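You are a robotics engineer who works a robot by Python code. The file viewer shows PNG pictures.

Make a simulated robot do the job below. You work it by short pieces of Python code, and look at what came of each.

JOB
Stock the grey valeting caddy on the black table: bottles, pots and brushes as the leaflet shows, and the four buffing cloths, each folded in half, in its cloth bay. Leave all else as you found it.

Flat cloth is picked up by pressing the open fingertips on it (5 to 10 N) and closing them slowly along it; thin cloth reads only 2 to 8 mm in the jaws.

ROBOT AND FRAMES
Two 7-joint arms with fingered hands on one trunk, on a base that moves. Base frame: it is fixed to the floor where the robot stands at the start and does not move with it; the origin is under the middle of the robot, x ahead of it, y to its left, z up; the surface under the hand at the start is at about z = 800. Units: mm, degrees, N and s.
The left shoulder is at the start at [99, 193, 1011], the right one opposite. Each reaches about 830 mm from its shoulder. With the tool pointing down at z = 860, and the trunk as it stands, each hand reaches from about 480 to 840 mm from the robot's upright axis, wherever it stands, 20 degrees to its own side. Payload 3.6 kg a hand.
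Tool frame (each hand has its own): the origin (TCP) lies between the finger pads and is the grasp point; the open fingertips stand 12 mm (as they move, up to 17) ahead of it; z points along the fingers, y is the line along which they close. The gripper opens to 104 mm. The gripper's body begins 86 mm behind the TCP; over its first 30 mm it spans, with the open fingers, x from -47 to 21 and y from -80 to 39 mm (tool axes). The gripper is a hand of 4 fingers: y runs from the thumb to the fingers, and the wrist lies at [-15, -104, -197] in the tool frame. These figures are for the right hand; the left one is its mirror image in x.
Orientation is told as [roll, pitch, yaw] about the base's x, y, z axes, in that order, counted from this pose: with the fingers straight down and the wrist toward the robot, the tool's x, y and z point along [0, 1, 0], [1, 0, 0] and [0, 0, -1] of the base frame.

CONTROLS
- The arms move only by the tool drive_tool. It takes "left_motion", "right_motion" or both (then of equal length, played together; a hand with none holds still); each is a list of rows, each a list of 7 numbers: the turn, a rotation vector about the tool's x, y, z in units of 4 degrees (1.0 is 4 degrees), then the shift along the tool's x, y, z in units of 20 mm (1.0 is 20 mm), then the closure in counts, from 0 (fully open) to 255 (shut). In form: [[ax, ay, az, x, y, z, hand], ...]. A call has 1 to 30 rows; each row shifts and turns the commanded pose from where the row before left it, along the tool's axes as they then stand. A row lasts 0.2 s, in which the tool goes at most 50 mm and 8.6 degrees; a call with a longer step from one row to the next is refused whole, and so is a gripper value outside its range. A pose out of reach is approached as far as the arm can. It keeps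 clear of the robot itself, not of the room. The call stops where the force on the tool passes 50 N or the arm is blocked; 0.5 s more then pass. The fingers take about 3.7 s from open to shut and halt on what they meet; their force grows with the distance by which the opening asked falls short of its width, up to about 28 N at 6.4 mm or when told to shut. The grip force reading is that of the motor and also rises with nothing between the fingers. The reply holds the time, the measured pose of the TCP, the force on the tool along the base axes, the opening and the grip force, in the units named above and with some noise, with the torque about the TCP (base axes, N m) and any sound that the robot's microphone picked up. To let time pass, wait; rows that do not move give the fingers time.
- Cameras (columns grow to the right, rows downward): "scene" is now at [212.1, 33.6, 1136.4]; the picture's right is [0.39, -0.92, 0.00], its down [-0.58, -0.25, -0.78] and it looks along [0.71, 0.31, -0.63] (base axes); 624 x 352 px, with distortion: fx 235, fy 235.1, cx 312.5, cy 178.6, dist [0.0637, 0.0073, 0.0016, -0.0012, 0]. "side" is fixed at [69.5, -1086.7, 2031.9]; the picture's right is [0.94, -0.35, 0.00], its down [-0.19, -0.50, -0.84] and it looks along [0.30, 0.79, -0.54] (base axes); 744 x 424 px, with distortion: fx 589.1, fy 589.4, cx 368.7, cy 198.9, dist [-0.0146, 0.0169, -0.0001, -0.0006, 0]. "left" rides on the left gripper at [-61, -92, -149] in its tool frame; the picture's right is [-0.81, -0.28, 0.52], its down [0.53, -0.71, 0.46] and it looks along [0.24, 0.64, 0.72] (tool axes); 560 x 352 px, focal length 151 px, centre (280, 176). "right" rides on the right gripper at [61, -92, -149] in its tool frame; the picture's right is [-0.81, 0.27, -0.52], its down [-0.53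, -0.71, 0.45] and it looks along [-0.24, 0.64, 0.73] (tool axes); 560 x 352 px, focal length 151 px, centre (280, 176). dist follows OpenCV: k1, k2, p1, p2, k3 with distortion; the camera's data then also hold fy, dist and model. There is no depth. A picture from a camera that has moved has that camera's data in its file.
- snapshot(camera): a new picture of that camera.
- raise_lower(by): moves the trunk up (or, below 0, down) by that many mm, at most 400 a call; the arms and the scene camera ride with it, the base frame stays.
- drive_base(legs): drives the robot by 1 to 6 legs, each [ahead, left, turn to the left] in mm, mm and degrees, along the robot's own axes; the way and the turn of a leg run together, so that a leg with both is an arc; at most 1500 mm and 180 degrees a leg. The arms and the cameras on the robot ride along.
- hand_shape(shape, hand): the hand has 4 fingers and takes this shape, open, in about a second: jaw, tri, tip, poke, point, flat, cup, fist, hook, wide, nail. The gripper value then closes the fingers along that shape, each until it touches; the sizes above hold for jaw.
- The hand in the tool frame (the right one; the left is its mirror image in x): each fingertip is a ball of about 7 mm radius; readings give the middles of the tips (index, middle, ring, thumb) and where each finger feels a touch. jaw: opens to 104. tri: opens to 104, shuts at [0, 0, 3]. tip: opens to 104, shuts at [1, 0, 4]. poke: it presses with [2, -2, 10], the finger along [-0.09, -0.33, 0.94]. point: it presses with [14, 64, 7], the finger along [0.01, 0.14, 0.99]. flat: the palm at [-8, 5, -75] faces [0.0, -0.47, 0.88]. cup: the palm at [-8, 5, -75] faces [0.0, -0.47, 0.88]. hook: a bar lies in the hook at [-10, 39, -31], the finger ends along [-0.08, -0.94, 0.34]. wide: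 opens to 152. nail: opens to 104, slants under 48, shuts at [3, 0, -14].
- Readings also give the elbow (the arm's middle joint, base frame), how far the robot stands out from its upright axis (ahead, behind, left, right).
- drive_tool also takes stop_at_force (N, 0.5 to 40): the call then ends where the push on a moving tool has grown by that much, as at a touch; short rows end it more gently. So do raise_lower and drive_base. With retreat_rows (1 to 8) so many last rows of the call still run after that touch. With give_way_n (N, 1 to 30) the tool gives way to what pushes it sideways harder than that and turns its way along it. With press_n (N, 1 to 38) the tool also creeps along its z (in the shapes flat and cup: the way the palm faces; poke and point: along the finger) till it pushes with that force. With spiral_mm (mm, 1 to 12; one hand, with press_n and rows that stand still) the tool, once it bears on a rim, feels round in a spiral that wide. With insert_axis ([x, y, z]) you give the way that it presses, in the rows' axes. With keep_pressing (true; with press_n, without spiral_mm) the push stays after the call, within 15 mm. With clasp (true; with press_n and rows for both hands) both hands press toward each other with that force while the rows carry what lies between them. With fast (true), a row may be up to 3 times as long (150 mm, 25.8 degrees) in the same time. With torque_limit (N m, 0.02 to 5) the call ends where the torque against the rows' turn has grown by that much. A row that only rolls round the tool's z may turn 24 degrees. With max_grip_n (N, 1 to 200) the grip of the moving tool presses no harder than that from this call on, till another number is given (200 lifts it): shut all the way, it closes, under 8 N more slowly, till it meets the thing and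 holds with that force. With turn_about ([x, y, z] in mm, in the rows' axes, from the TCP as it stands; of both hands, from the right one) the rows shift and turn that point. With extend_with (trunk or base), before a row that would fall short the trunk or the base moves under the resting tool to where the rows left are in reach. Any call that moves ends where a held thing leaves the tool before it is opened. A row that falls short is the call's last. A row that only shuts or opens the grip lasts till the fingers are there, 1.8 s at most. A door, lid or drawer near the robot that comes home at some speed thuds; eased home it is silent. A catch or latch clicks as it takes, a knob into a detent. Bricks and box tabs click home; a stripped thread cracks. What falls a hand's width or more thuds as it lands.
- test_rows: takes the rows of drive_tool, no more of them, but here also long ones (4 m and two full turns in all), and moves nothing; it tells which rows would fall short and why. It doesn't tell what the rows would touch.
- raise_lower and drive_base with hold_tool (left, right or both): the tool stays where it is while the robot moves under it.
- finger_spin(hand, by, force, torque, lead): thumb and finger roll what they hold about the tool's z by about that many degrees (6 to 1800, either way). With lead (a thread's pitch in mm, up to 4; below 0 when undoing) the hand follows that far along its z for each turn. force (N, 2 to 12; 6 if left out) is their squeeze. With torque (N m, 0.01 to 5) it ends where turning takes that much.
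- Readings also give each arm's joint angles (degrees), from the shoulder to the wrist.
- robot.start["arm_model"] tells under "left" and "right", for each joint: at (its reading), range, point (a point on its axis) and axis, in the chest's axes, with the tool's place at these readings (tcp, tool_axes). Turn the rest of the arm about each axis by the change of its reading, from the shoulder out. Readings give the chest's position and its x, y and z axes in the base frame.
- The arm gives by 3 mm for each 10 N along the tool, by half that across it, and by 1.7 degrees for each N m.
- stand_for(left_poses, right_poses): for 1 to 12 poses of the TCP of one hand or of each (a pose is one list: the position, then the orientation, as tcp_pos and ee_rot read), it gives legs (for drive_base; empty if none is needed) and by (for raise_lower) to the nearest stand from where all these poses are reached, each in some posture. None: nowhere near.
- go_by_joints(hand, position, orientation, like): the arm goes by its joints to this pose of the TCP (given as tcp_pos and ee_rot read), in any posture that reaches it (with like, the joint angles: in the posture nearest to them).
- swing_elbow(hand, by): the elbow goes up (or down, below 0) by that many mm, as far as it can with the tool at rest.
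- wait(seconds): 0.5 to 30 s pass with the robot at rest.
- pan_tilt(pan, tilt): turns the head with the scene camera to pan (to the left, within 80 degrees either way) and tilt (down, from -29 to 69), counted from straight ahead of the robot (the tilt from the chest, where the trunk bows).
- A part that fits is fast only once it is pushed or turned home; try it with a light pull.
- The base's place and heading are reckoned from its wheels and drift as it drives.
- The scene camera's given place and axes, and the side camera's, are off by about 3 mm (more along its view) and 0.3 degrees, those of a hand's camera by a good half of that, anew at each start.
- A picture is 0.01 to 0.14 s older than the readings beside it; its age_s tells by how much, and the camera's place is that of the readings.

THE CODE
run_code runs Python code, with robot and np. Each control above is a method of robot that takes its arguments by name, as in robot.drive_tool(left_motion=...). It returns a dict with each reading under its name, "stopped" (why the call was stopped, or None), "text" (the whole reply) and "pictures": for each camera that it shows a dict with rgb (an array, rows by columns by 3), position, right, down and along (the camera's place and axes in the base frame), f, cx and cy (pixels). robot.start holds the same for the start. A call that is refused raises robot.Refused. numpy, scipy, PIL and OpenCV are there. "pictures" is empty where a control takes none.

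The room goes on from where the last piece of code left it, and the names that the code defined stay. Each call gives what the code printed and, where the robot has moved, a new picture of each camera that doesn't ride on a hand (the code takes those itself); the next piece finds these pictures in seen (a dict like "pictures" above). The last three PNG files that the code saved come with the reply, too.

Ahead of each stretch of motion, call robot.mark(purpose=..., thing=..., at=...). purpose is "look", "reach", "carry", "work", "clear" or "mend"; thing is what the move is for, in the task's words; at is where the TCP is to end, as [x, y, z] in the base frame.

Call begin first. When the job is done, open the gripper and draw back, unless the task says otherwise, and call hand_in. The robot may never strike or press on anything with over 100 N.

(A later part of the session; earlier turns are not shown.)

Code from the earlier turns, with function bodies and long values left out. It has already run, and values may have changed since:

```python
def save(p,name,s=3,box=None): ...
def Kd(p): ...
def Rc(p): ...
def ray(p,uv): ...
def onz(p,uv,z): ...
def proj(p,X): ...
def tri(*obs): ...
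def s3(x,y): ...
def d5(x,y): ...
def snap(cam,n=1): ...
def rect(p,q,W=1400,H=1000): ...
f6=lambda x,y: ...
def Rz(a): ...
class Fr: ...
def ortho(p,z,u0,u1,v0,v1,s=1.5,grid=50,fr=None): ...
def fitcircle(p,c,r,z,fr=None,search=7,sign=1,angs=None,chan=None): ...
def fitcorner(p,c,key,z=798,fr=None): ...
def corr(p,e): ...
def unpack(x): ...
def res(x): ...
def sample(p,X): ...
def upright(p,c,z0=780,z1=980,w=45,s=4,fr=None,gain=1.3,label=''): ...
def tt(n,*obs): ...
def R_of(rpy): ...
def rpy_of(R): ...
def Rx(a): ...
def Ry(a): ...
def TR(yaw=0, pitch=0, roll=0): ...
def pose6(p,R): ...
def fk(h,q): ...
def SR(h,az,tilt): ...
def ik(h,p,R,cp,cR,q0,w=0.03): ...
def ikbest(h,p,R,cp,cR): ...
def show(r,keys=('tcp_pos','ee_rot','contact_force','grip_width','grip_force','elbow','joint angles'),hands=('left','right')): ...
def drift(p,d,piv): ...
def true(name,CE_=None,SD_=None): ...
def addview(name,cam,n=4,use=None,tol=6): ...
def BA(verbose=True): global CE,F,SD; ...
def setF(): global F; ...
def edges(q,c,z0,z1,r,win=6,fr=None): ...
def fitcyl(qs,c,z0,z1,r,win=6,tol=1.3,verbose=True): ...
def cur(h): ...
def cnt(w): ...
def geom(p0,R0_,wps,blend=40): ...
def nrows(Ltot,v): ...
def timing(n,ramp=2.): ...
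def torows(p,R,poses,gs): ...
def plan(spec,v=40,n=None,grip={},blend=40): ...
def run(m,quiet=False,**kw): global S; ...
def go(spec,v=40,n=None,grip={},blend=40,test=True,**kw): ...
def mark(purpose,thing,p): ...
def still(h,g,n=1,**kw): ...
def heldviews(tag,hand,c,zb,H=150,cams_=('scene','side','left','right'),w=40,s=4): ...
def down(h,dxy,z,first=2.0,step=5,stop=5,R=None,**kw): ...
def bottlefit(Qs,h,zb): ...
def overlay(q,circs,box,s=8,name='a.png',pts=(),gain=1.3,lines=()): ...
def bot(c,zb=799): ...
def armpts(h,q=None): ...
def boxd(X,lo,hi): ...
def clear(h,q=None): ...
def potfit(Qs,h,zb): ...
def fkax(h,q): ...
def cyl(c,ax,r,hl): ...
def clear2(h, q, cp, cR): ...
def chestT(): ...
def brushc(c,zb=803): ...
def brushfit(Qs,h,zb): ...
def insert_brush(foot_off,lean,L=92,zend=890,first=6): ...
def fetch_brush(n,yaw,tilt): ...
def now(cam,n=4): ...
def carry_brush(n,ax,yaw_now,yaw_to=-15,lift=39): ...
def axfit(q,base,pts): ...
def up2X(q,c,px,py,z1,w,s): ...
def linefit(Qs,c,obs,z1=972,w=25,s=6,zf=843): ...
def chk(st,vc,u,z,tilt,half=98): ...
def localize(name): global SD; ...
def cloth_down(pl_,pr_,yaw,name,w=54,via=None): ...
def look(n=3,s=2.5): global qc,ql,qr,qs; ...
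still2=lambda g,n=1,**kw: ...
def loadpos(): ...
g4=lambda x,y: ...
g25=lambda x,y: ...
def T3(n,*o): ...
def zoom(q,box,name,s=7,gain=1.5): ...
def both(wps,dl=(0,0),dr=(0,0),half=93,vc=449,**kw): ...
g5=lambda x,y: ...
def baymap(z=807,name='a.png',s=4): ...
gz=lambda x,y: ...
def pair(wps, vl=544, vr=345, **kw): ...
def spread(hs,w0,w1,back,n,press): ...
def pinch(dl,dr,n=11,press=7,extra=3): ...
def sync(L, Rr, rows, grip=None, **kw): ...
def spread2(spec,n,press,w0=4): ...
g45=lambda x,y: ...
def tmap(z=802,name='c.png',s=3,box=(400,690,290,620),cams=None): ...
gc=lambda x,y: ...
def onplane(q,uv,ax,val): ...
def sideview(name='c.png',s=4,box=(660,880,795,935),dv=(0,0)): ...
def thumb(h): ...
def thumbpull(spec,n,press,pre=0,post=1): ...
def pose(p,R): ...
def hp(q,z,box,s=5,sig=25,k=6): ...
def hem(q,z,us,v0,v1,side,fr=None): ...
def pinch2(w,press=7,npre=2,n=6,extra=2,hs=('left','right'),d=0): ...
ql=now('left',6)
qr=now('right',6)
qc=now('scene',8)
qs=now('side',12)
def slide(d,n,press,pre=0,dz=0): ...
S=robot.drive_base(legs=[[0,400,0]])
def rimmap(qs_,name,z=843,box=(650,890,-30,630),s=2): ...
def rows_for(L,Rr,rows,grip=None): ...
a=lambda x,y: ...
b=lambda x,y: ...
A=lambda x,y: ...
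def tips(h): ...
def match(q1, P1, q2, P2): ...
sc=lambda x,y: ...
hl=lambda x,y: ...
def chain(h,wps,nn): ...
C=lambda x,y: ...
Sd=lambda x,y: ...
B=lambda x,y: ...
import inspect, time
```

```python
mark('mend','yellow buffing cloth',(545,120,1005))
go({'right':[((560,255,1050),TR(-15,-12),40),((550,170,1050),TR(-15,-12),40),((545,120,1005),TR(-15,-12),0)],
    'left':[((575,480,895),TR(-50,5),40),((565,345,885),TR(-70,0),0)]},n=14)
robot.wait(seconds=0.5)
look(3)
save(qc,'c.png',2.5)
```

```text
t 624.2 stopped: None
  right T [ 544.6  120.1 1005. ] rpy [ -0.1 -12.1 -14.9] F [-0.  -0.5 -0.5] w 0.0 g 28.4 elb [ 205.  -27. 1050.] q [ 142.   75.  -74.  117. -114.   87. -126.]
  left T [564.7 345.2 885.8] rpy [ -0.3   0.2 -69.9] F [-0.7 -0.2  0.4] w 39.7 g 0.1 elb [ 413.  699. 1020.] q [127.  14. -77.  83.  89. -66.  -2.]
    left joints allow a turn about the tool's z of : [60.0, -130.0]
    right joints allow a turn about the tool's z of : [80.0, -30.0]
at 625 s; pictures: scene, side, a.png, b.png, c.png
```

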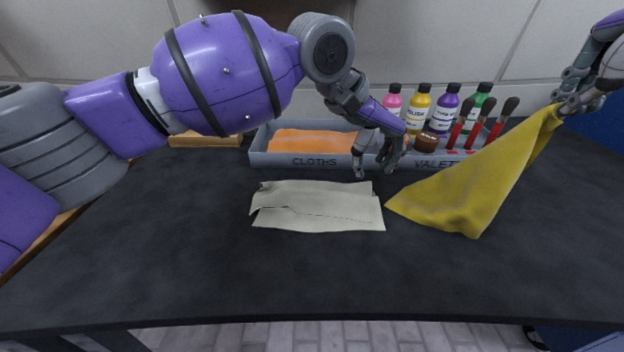

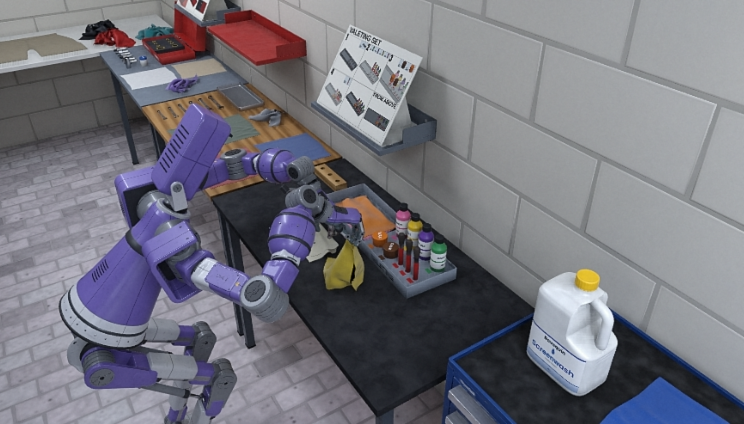

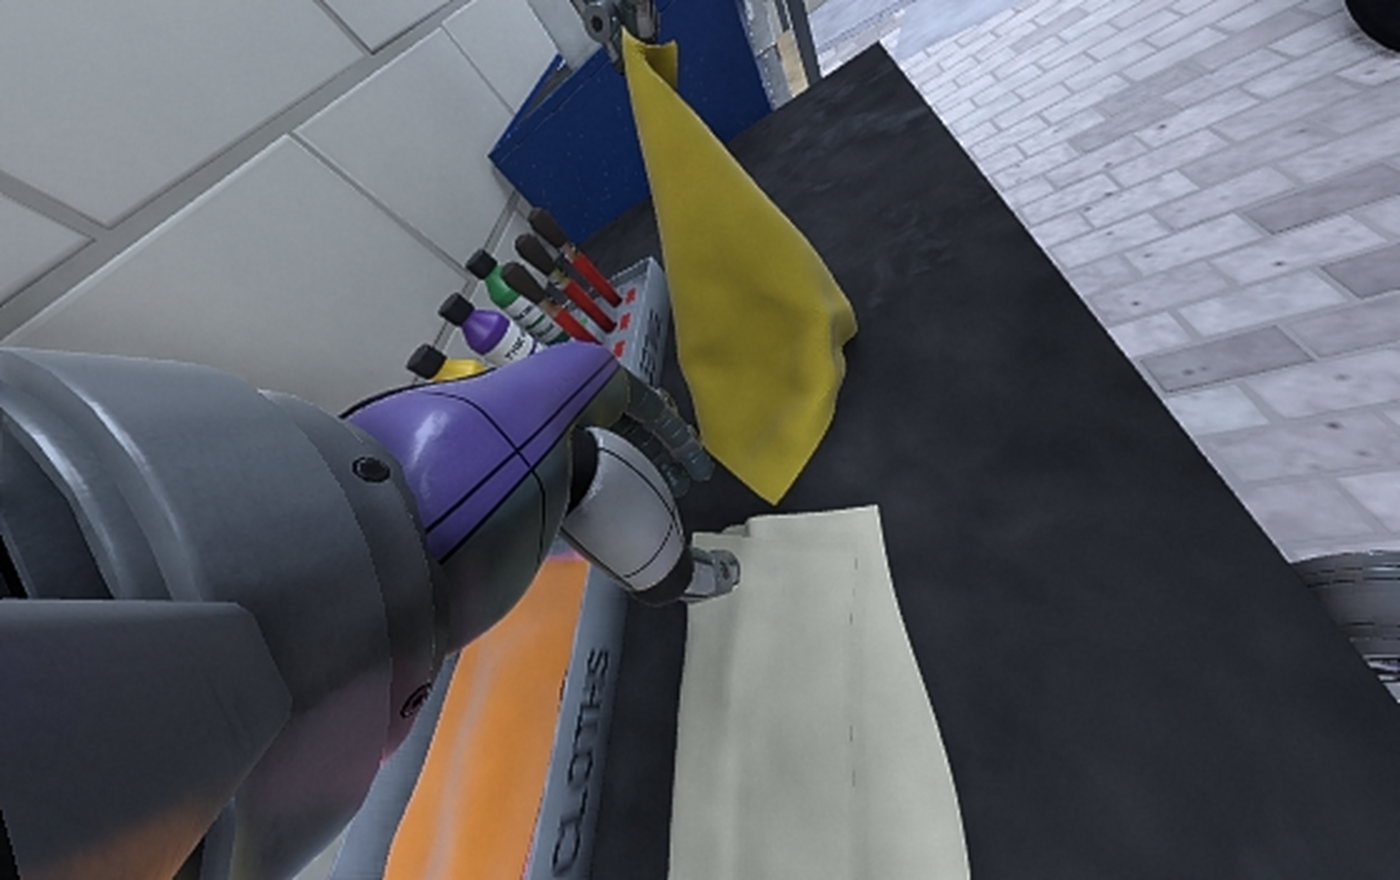

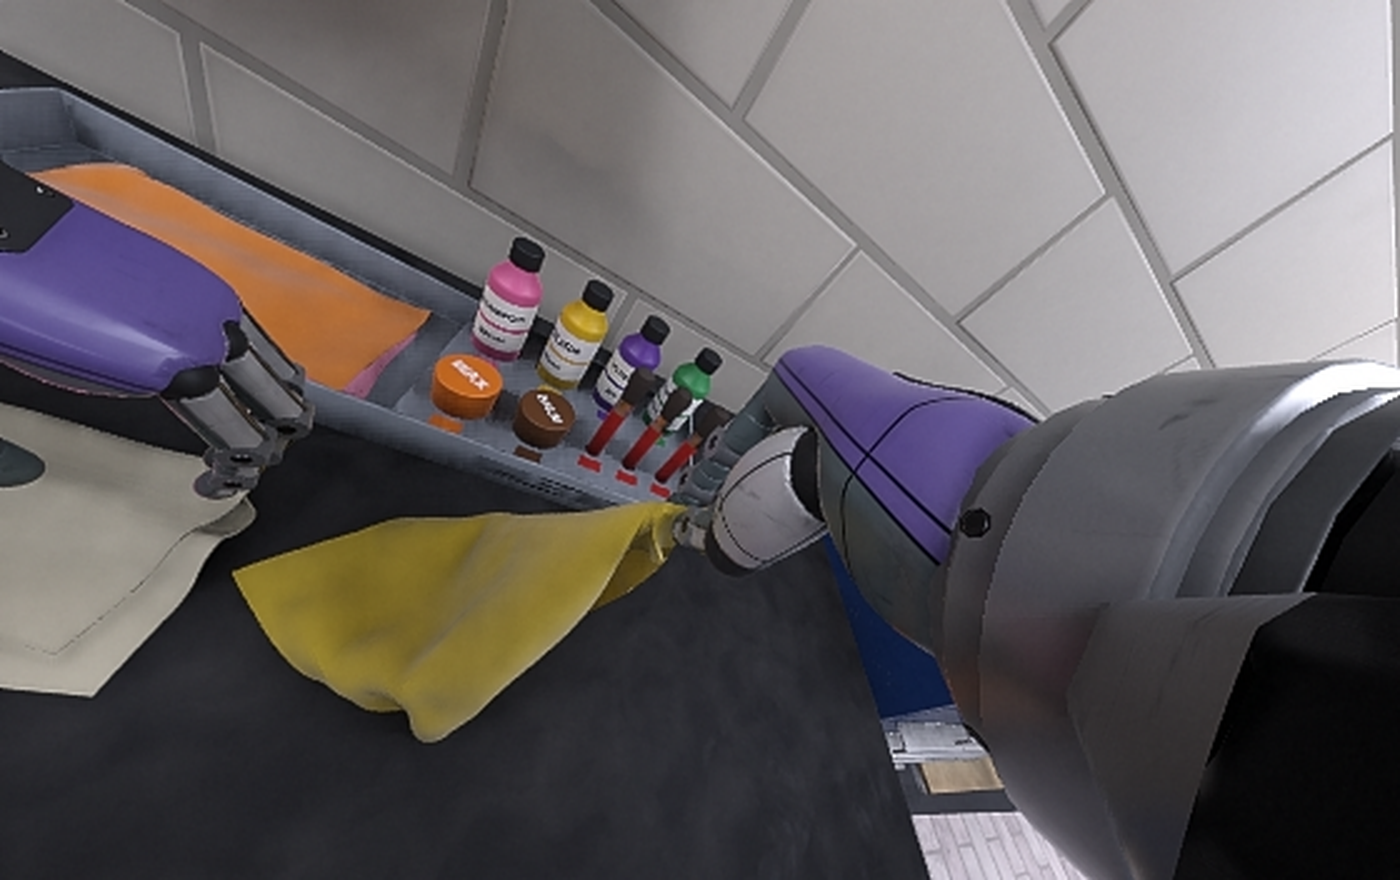

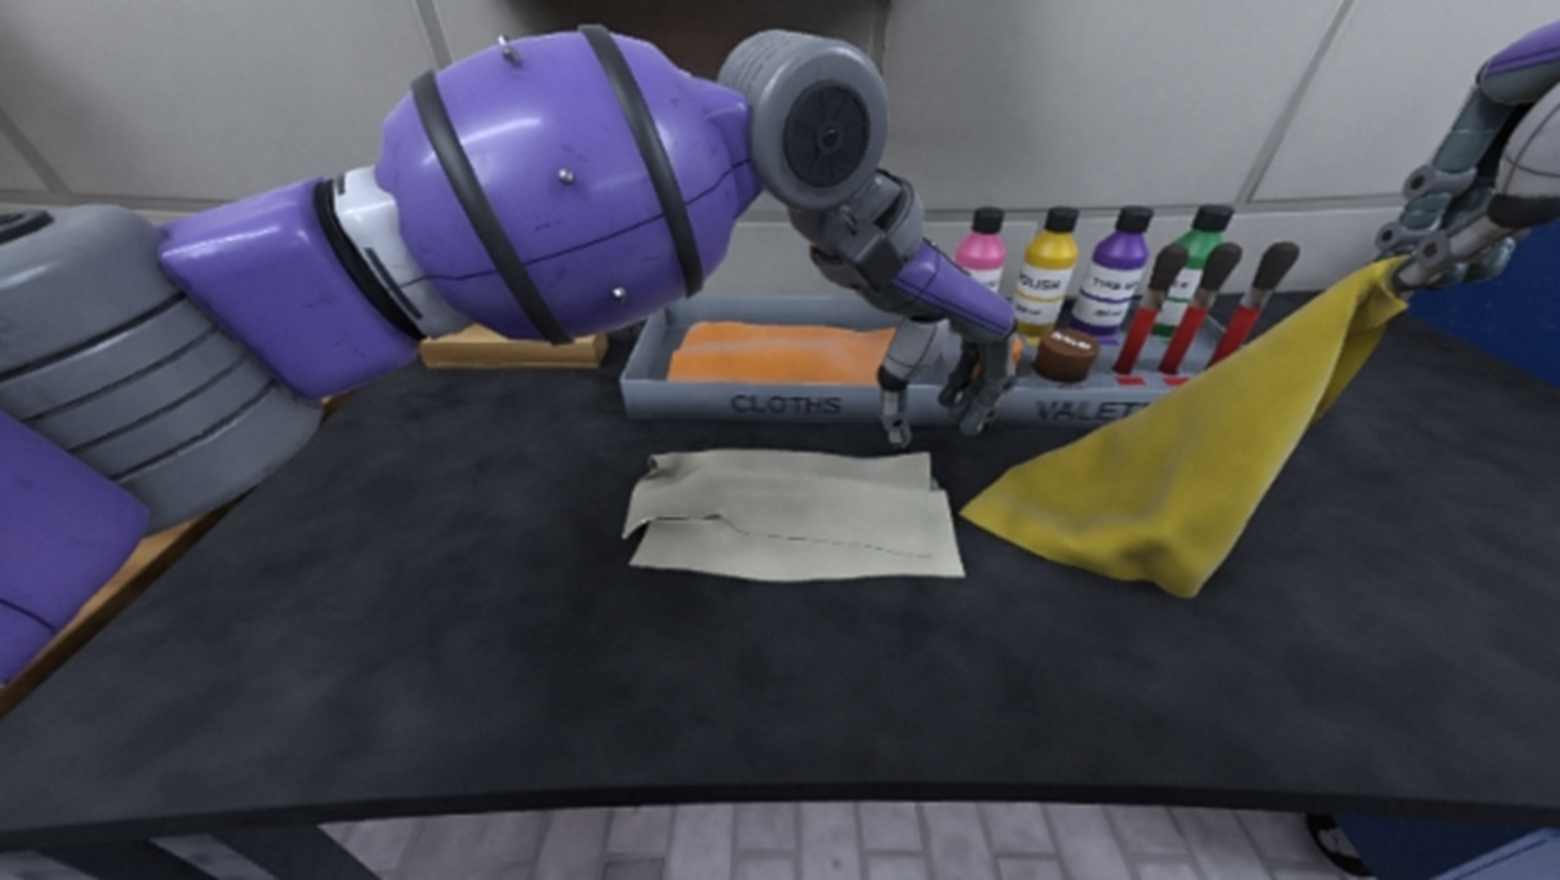

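```python
def px(x,y,s=2.5): return ((x+0.5)/s-0.5,(y+0.5)/s-0.5)
T3('FL',(ql,px(776,503)),(qr,px(233,573)),(qc,px(961,515)))
for n,q,uv in [('L',ql,(776,503)),('R',qr,(233,573)),('C',qc,(961,515)),('Lfar',ql,(712,455)),('Lnear',ql,(832,425)),('Rfar',qr,(350,533)),('Rnear',qr,(275,645)),('white r near',ql,(877,506)),('white r mid',ql,(748,518))]:
    print(n,np.round(onplane(q,px(*uv),2,801),1))
print(tips('left'))
r=tmap(801,'c.png',4,box=(470,650,170,370))
print(type(r))
import dis
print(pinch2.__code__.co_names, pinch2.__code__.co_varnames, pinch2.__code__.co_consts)
```

```text
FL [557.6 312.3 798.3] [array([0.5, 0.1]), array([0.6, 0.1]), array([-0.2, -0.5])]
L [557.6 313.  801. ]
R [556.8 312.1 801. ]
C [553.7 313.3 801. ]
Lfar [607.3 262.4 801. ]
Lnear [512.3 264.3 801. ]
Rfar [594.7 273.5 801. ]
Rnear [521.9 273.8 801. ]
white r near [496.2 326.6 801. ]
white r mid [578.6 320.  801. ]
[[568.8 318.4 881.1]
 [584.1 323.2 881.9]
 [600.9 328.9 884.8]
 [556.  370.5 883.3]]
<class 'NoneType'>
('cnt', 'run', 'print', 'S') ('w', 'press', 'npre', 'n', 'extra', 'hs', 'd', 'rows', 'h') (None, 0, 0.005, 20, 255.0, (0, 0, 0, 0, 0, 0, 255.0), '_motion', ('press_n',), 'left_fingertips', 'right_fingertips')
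at 625 s; pictures: c.png
```

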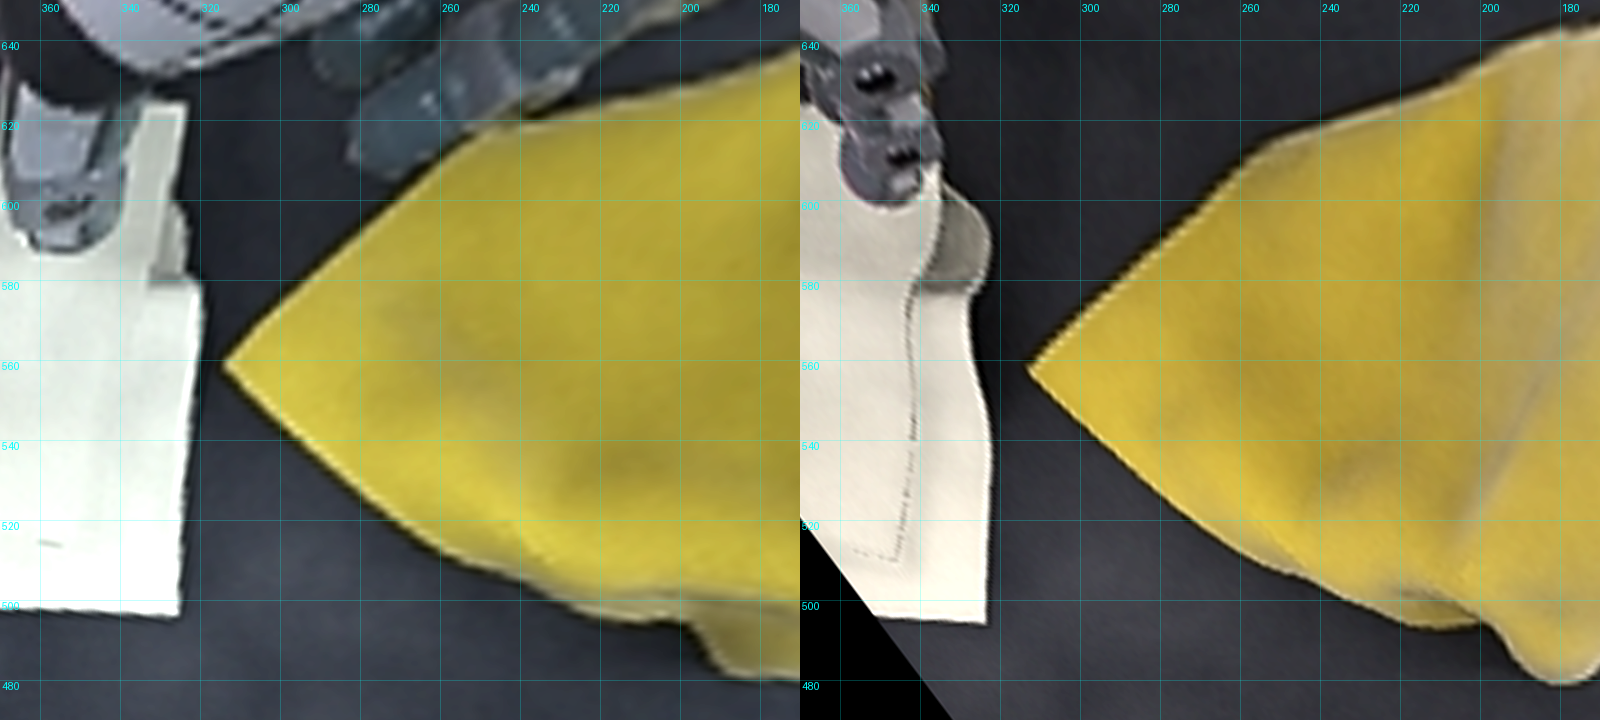

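```python
mark('reach','yellow buffing cloth',(562.6,277.5,812))
go({'left':[((562.6,279,845),TR(-80,0),15),((562.6,277.5,816),TR(-80,0),0)]},n=6)
pinch2(39,press=6,npre=3,n=7,extra=3,hs=('left',))
look(3)
zoom(ql,(240,140,360,260),'a.png',7,1.3)
zoom(qr,(50,160,200,290),'b.png',7,1.3)
zoom(qc,(350,160,470,250),'c.png',8,1.3)
```

```text
t 626.5 stopped: None
  left T [563.4 277.7 816. ] rpy [  0.3  -0.2 -80. ] F [-0.8 -0.4  0.7] w 39.7 g 0.0 elb [414. 632. 979.] q [120.   2. -78.  69.  88. -62. -16.]
    left joints allow a turn about the tool's z of : [40.0, -110.0]
t 631.6 stopped: None
  left T [562.6 276.8 813.4] rpy [  0.3  -0.4 -80. ] F [-2.3 -1.5  6.2] w 0.0 g 27.7 elb [414. 632. 977.] q [119.   2. -78.  69.  88. -62. -16.]
    left_mean force : [-0.28, -2.33, 6.58]
    right_mean force : [-0.08, -0.18, -0.57]
    left joints allow a turn about the tool's z of : [40.0, -110.0]
[[-6.1, 4.6, 3.7], [11.6, 0.2, 4.5], [27.1, 0.0, 2.1], [-0.8, -6.2, 1.0]] [[6.8, 3.2, 4.3], [-9.6, -8.0, 0.0], [-28.4, -0.2, 0.6], [-0.1, -6.7, 1.4]]
at 634 s; pictures: scene, side, a.png, b.png, c.png
```

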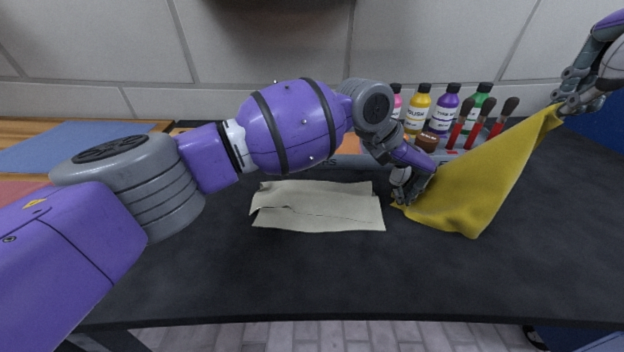

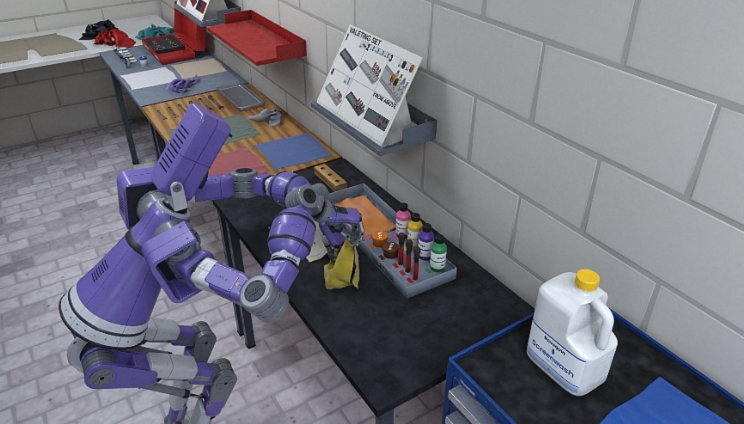

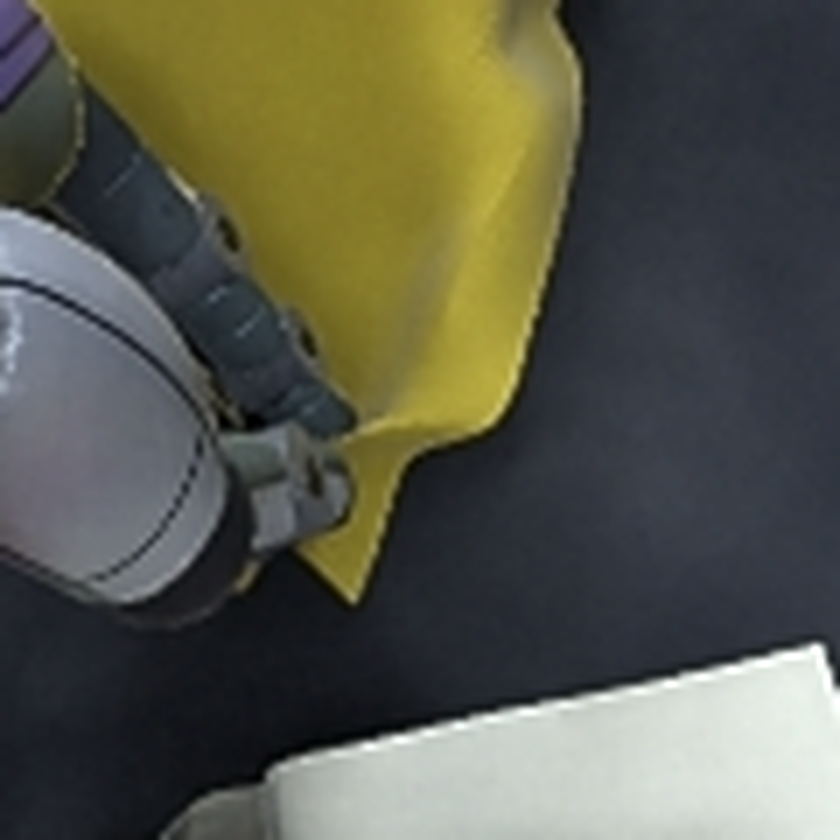

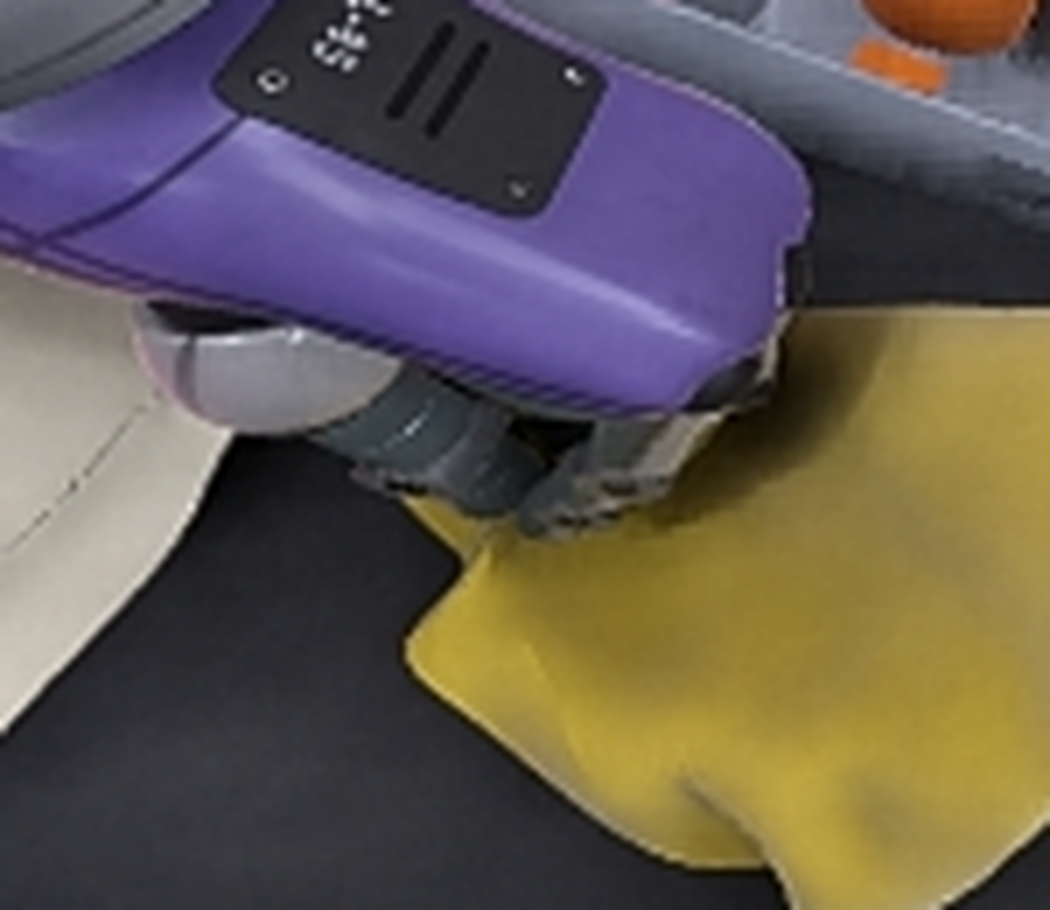

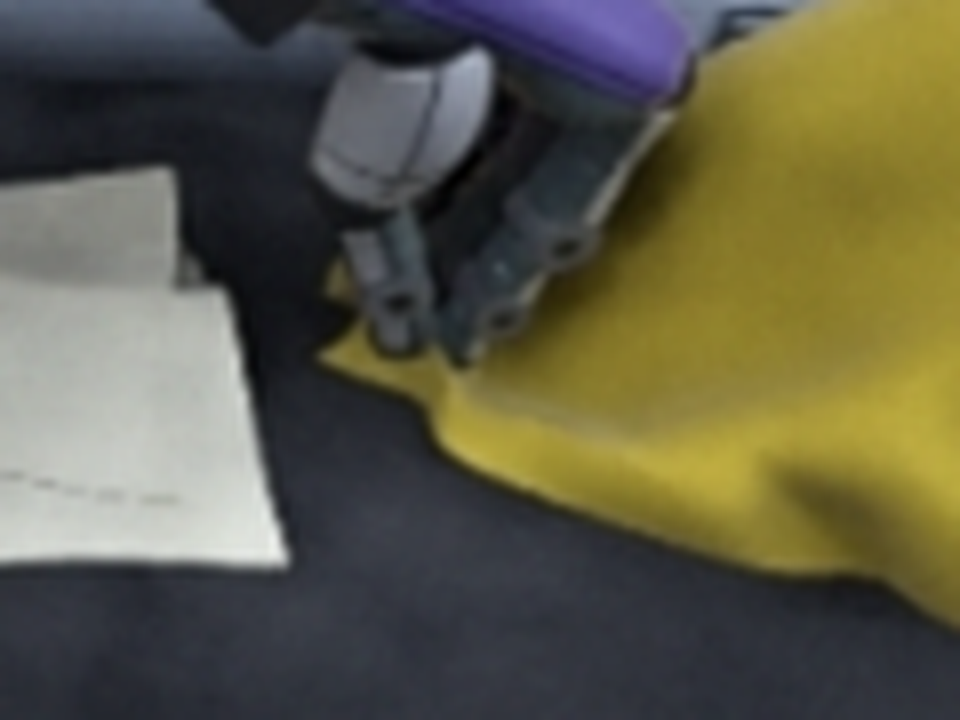

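```python
mark('work','yellow buffing cloth',(560,284,870))
go({'left':[((562.6,277,835),TR(-80,0),10),((560,284,870),TR(-78,0),0)]},n=6)
look(3)
zoom(ql,(240,120,380,260),'a.png',6,1.3)
zoom(qr,(50,130,220,300),'b.png',6,1.3)
zoom(qc,(350,120,500,250),'c.png',7,1.3)
```

```text
t 635.9 stopped: None
  left T [560.3 284.1 866.9] rpy [  0.    0.1 -77.9] F [-1.  -0.1  0.2] w 0.0 g 28.2 elb [ 416.  637. 1004.] q [124.   3. -75.  71.  89. -67. -12.]
    left joints allow a turn about the tool's z of : [40.0, -110.0]
at 636 s; pictures: scene, side, a.png, b.png, c.png
```

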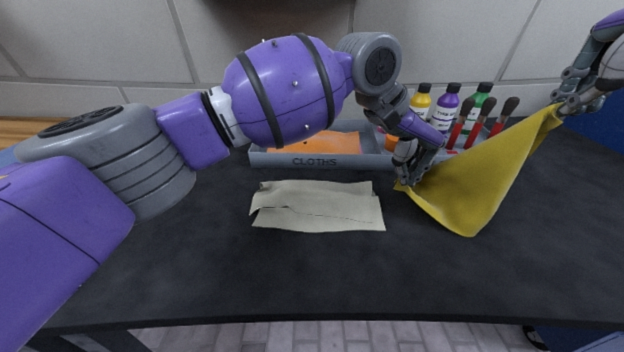

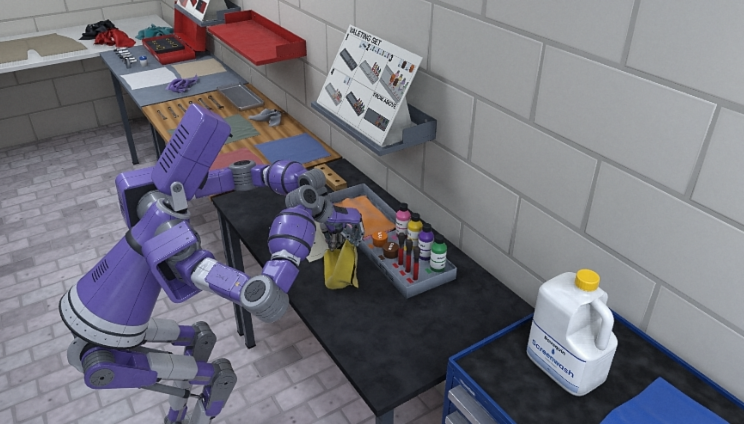

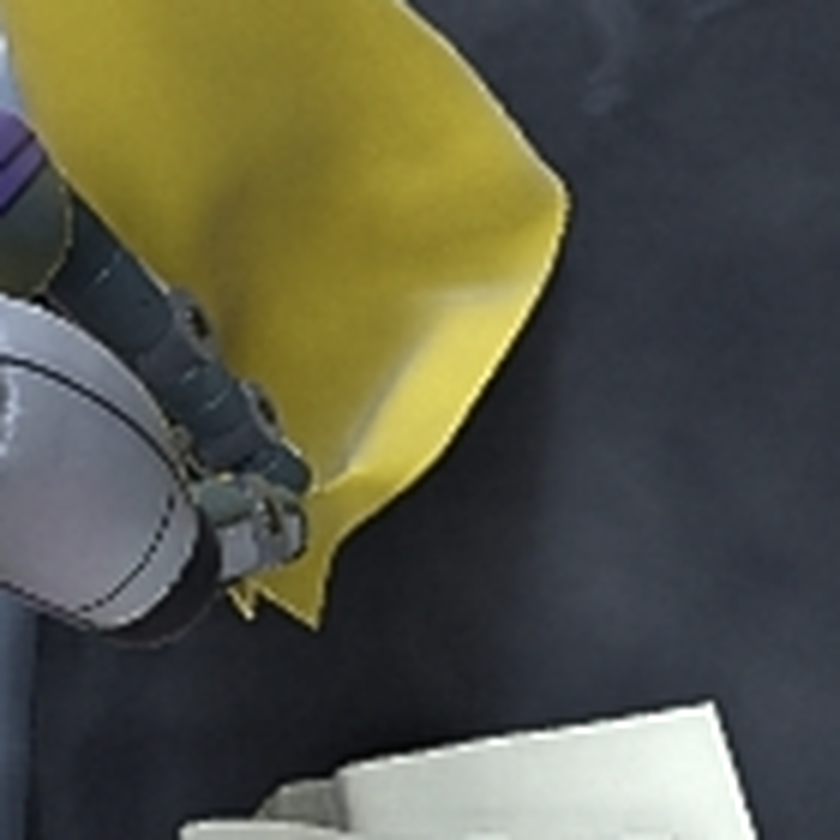

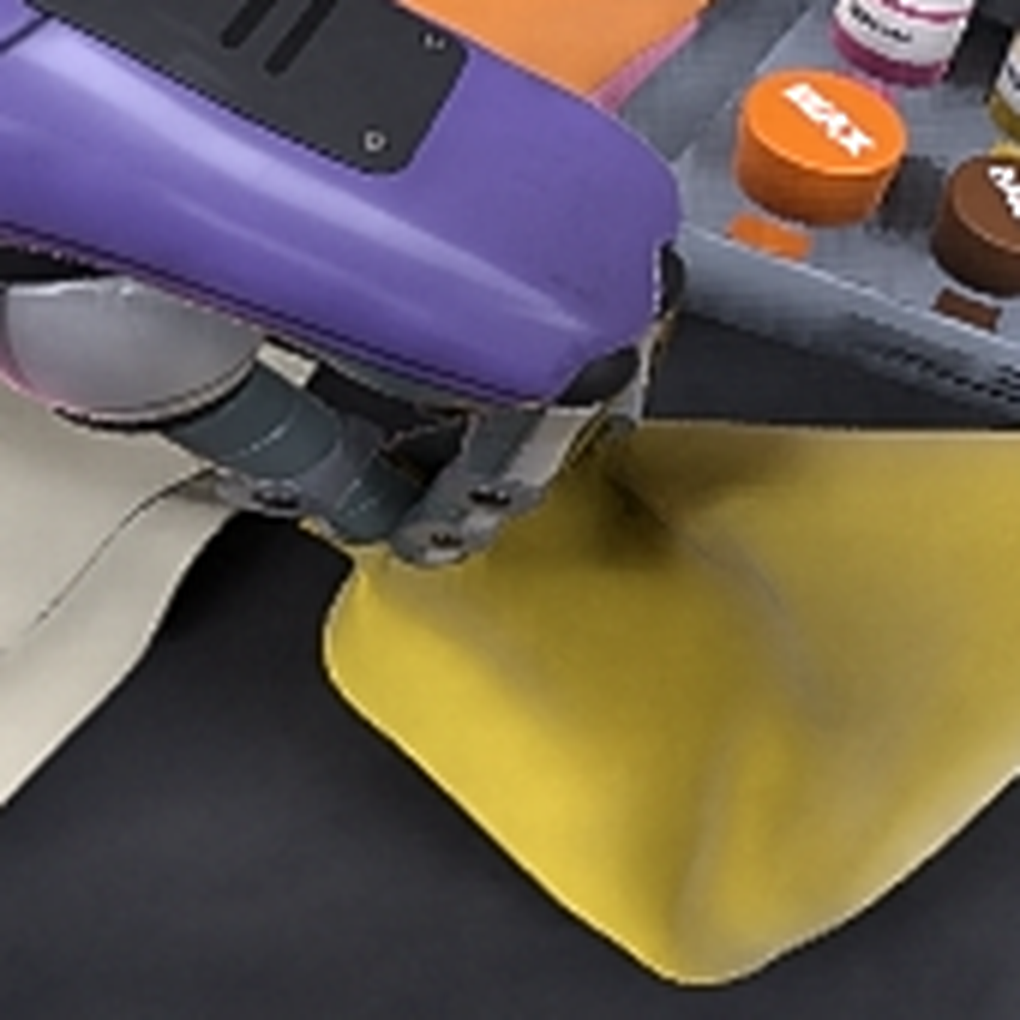

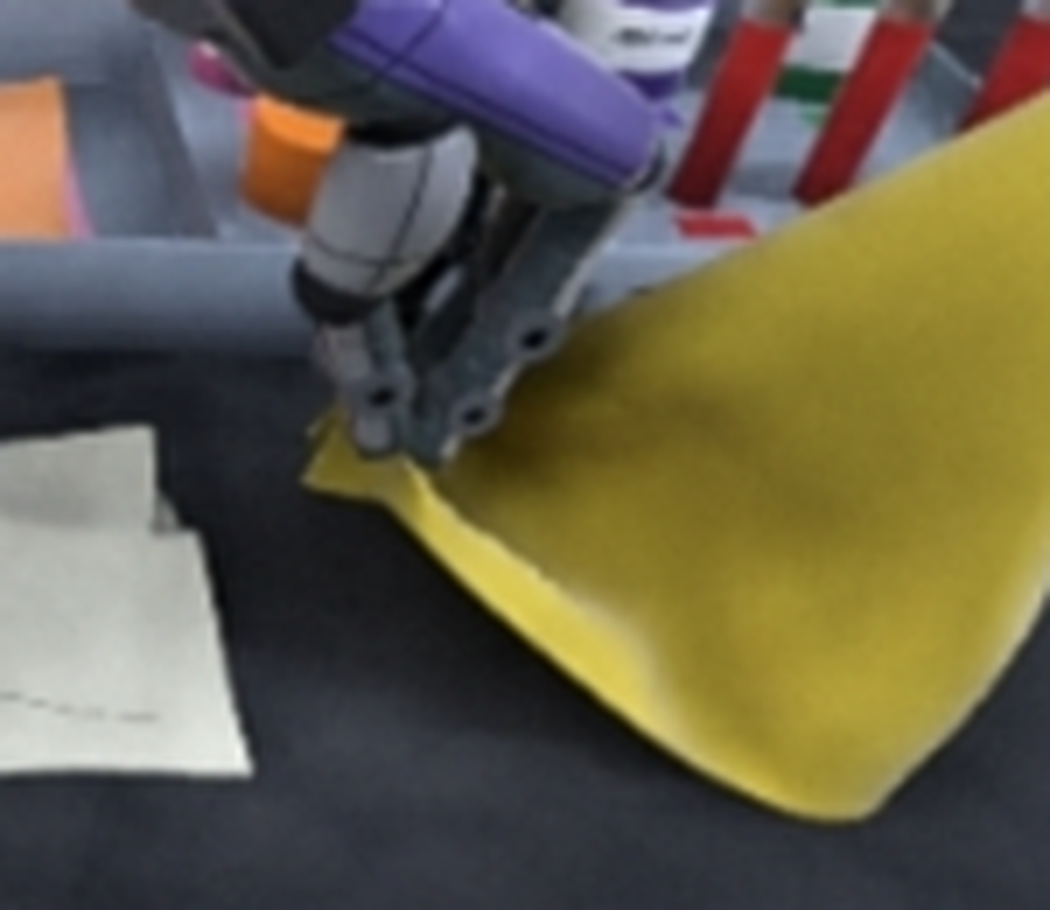

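```python
mark('work','yellow buffing cloth',(525,335,1020))
go({'left':[((545,320,960),TR(-75,-3),40),((525,337,1020),TR(-72,-6),0)],
    'right':[((535,105,1015),TR(-10,-12),40),((520,82,1020),TR(-5,-12),0)]},n=10)
robot.wait(seconds=0.7)
look(3)
save(qc,'c.png',2.5)
```

```text
t 638.4 stopped: None
  left T [ 525.3  337.8 1020. ] rpy [ -0.1  -6.  -71.8] F [-0.9 -0.3  0.4] w 0.0 g 27.9 elb [ 408.  701. 1074.] q [136.  14. -66.  86.  95. -73.   3.]
  right T [ 520.5   82.1 1019.8] rpy [  0.3 -12.1  -5.2] F [-0.2 -0.2 -0.3] w 0.0 g 27.8 elb [ 160.  -41. 1040.] q [ 142.   83.  -71.  114. -103.   80. -145.]
    left joints allow a turn about the tool's z of : [70.0, -140.0]
    right joints allow a turn about the tool's z of : [70.0, -20.0]
at 640 s; pictures: scene, side, a.png, b.png, c.png
```

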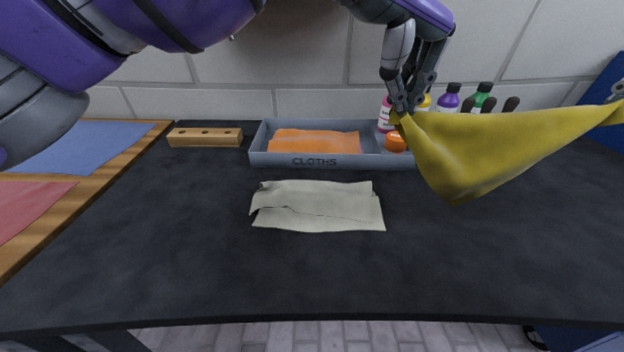

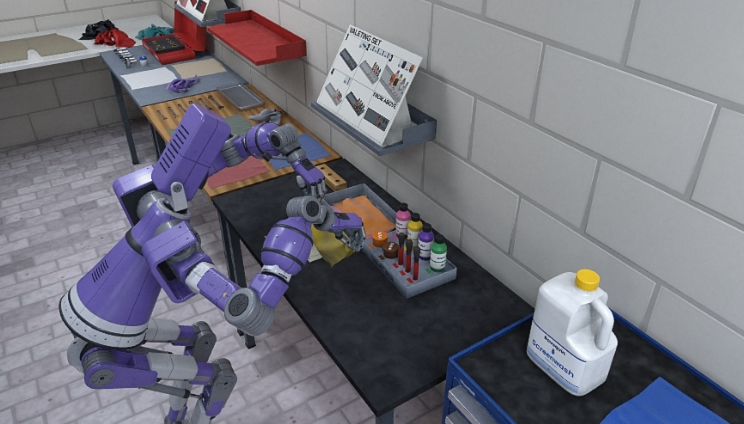

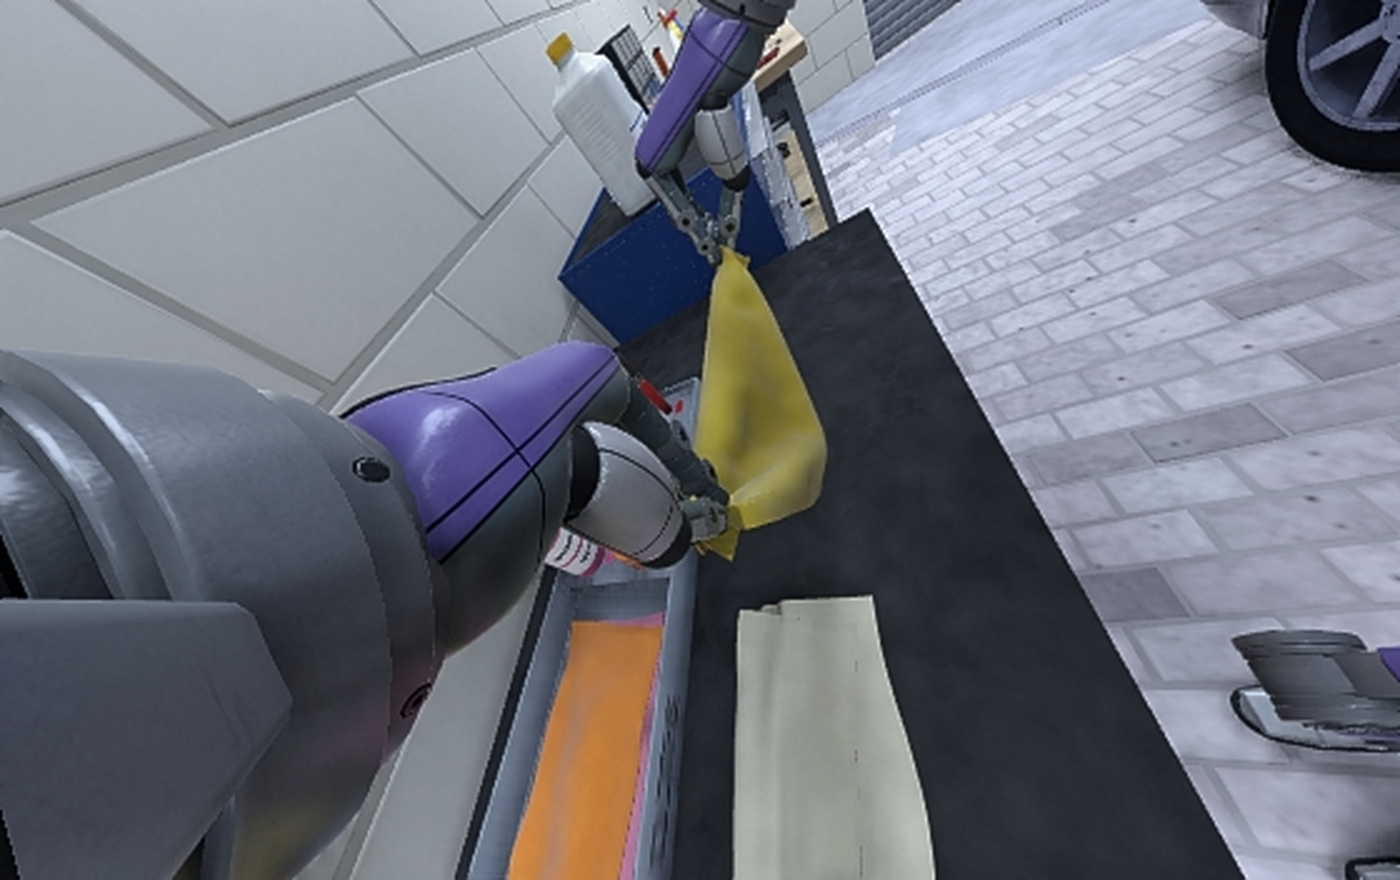

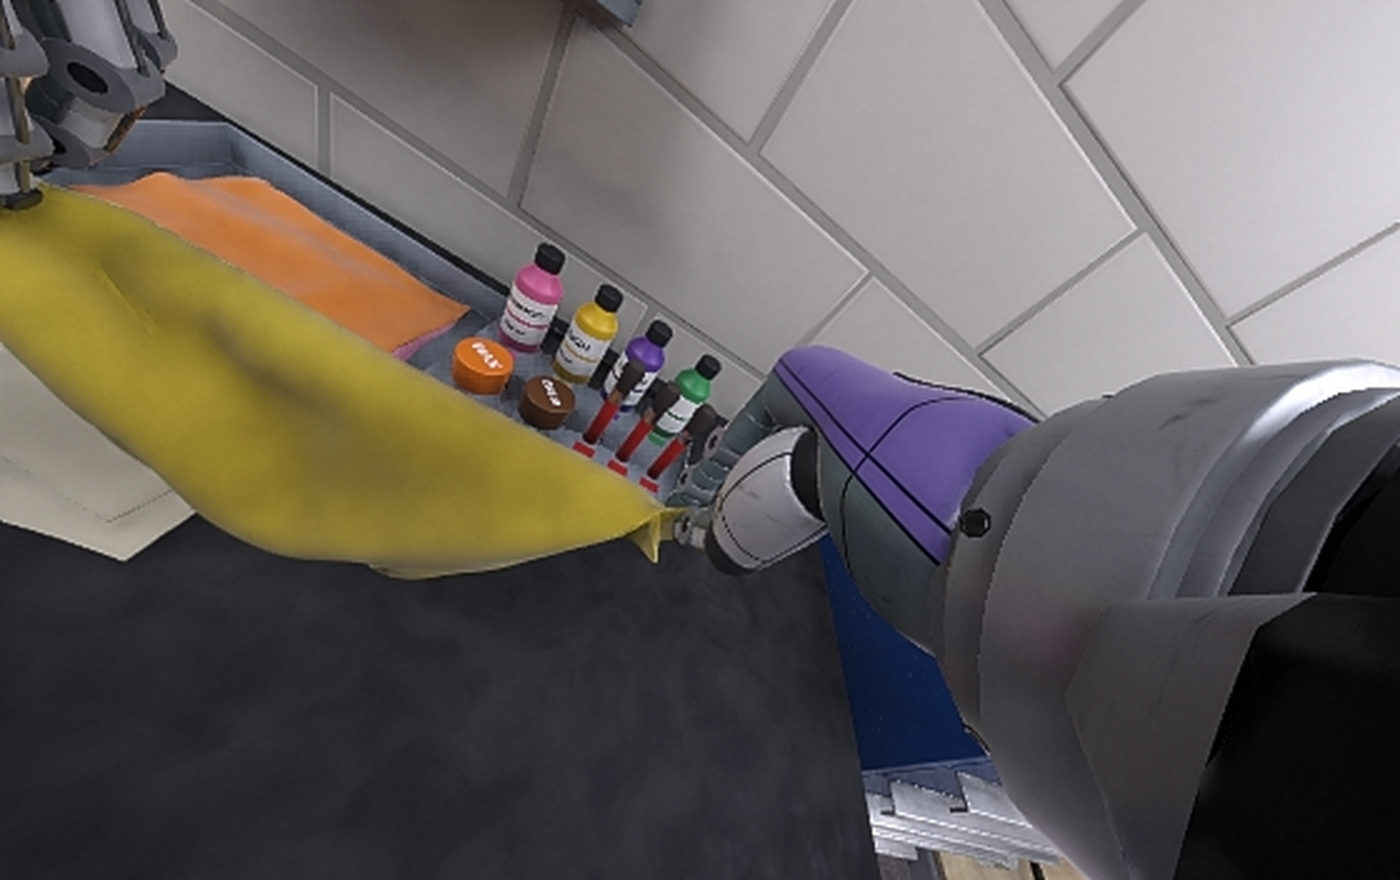

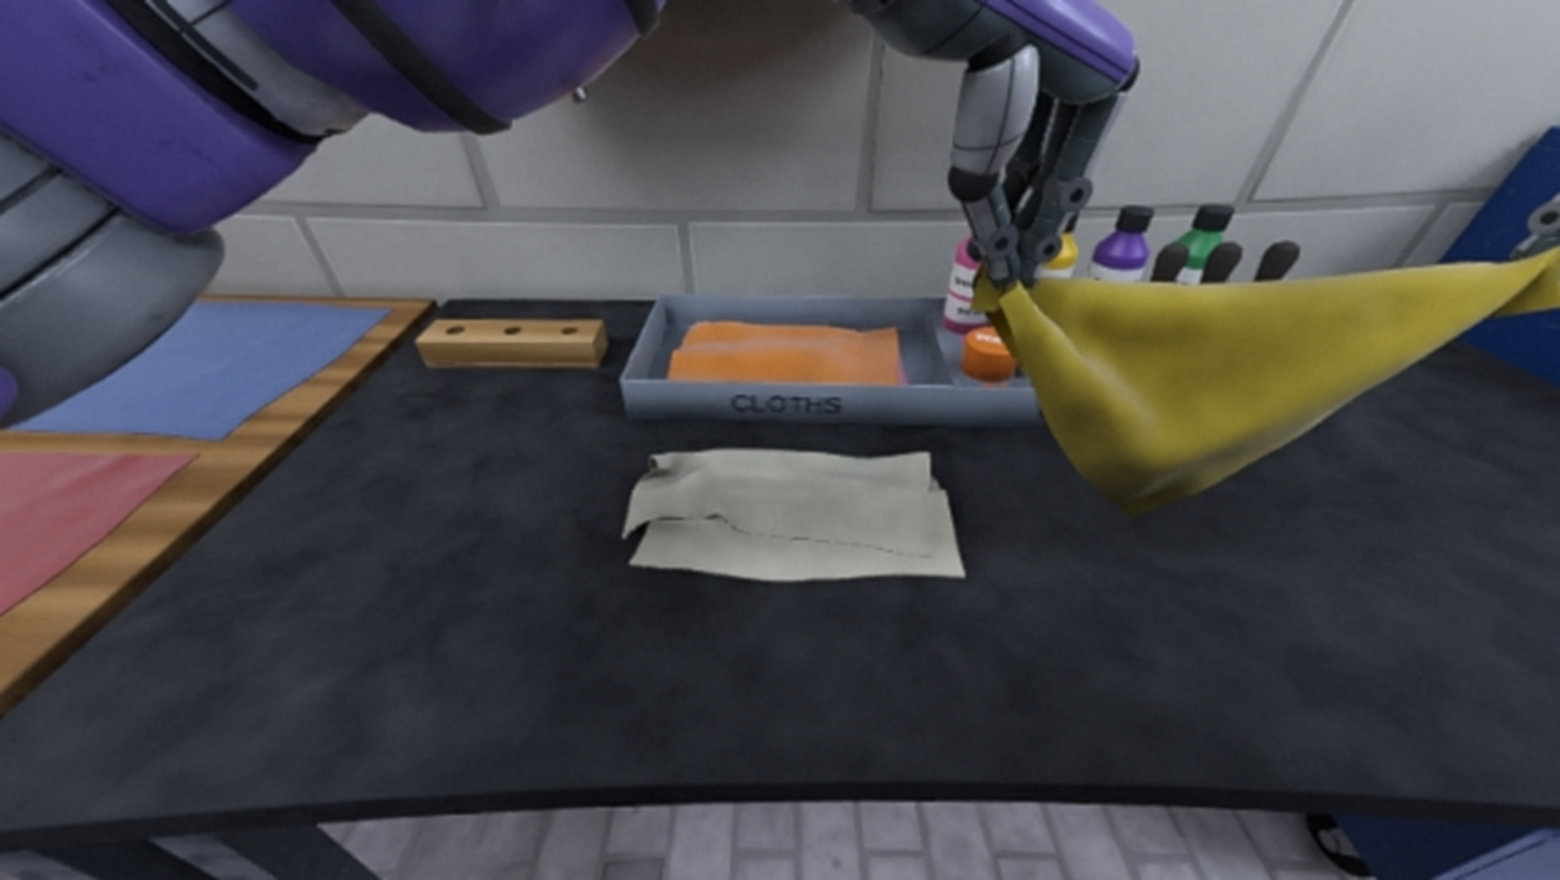

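```python
look(6)
zoom(qc,(400,130,540,220),'a.png',9,1.8)
zoom(qr,(60,170,280,250),'b.png',7,1.6)
zoom(qs,(295,205,375,280),'c.png',12,1.5)
```

```text
at 640 s; pictures: a.png, b.png, c.png
```

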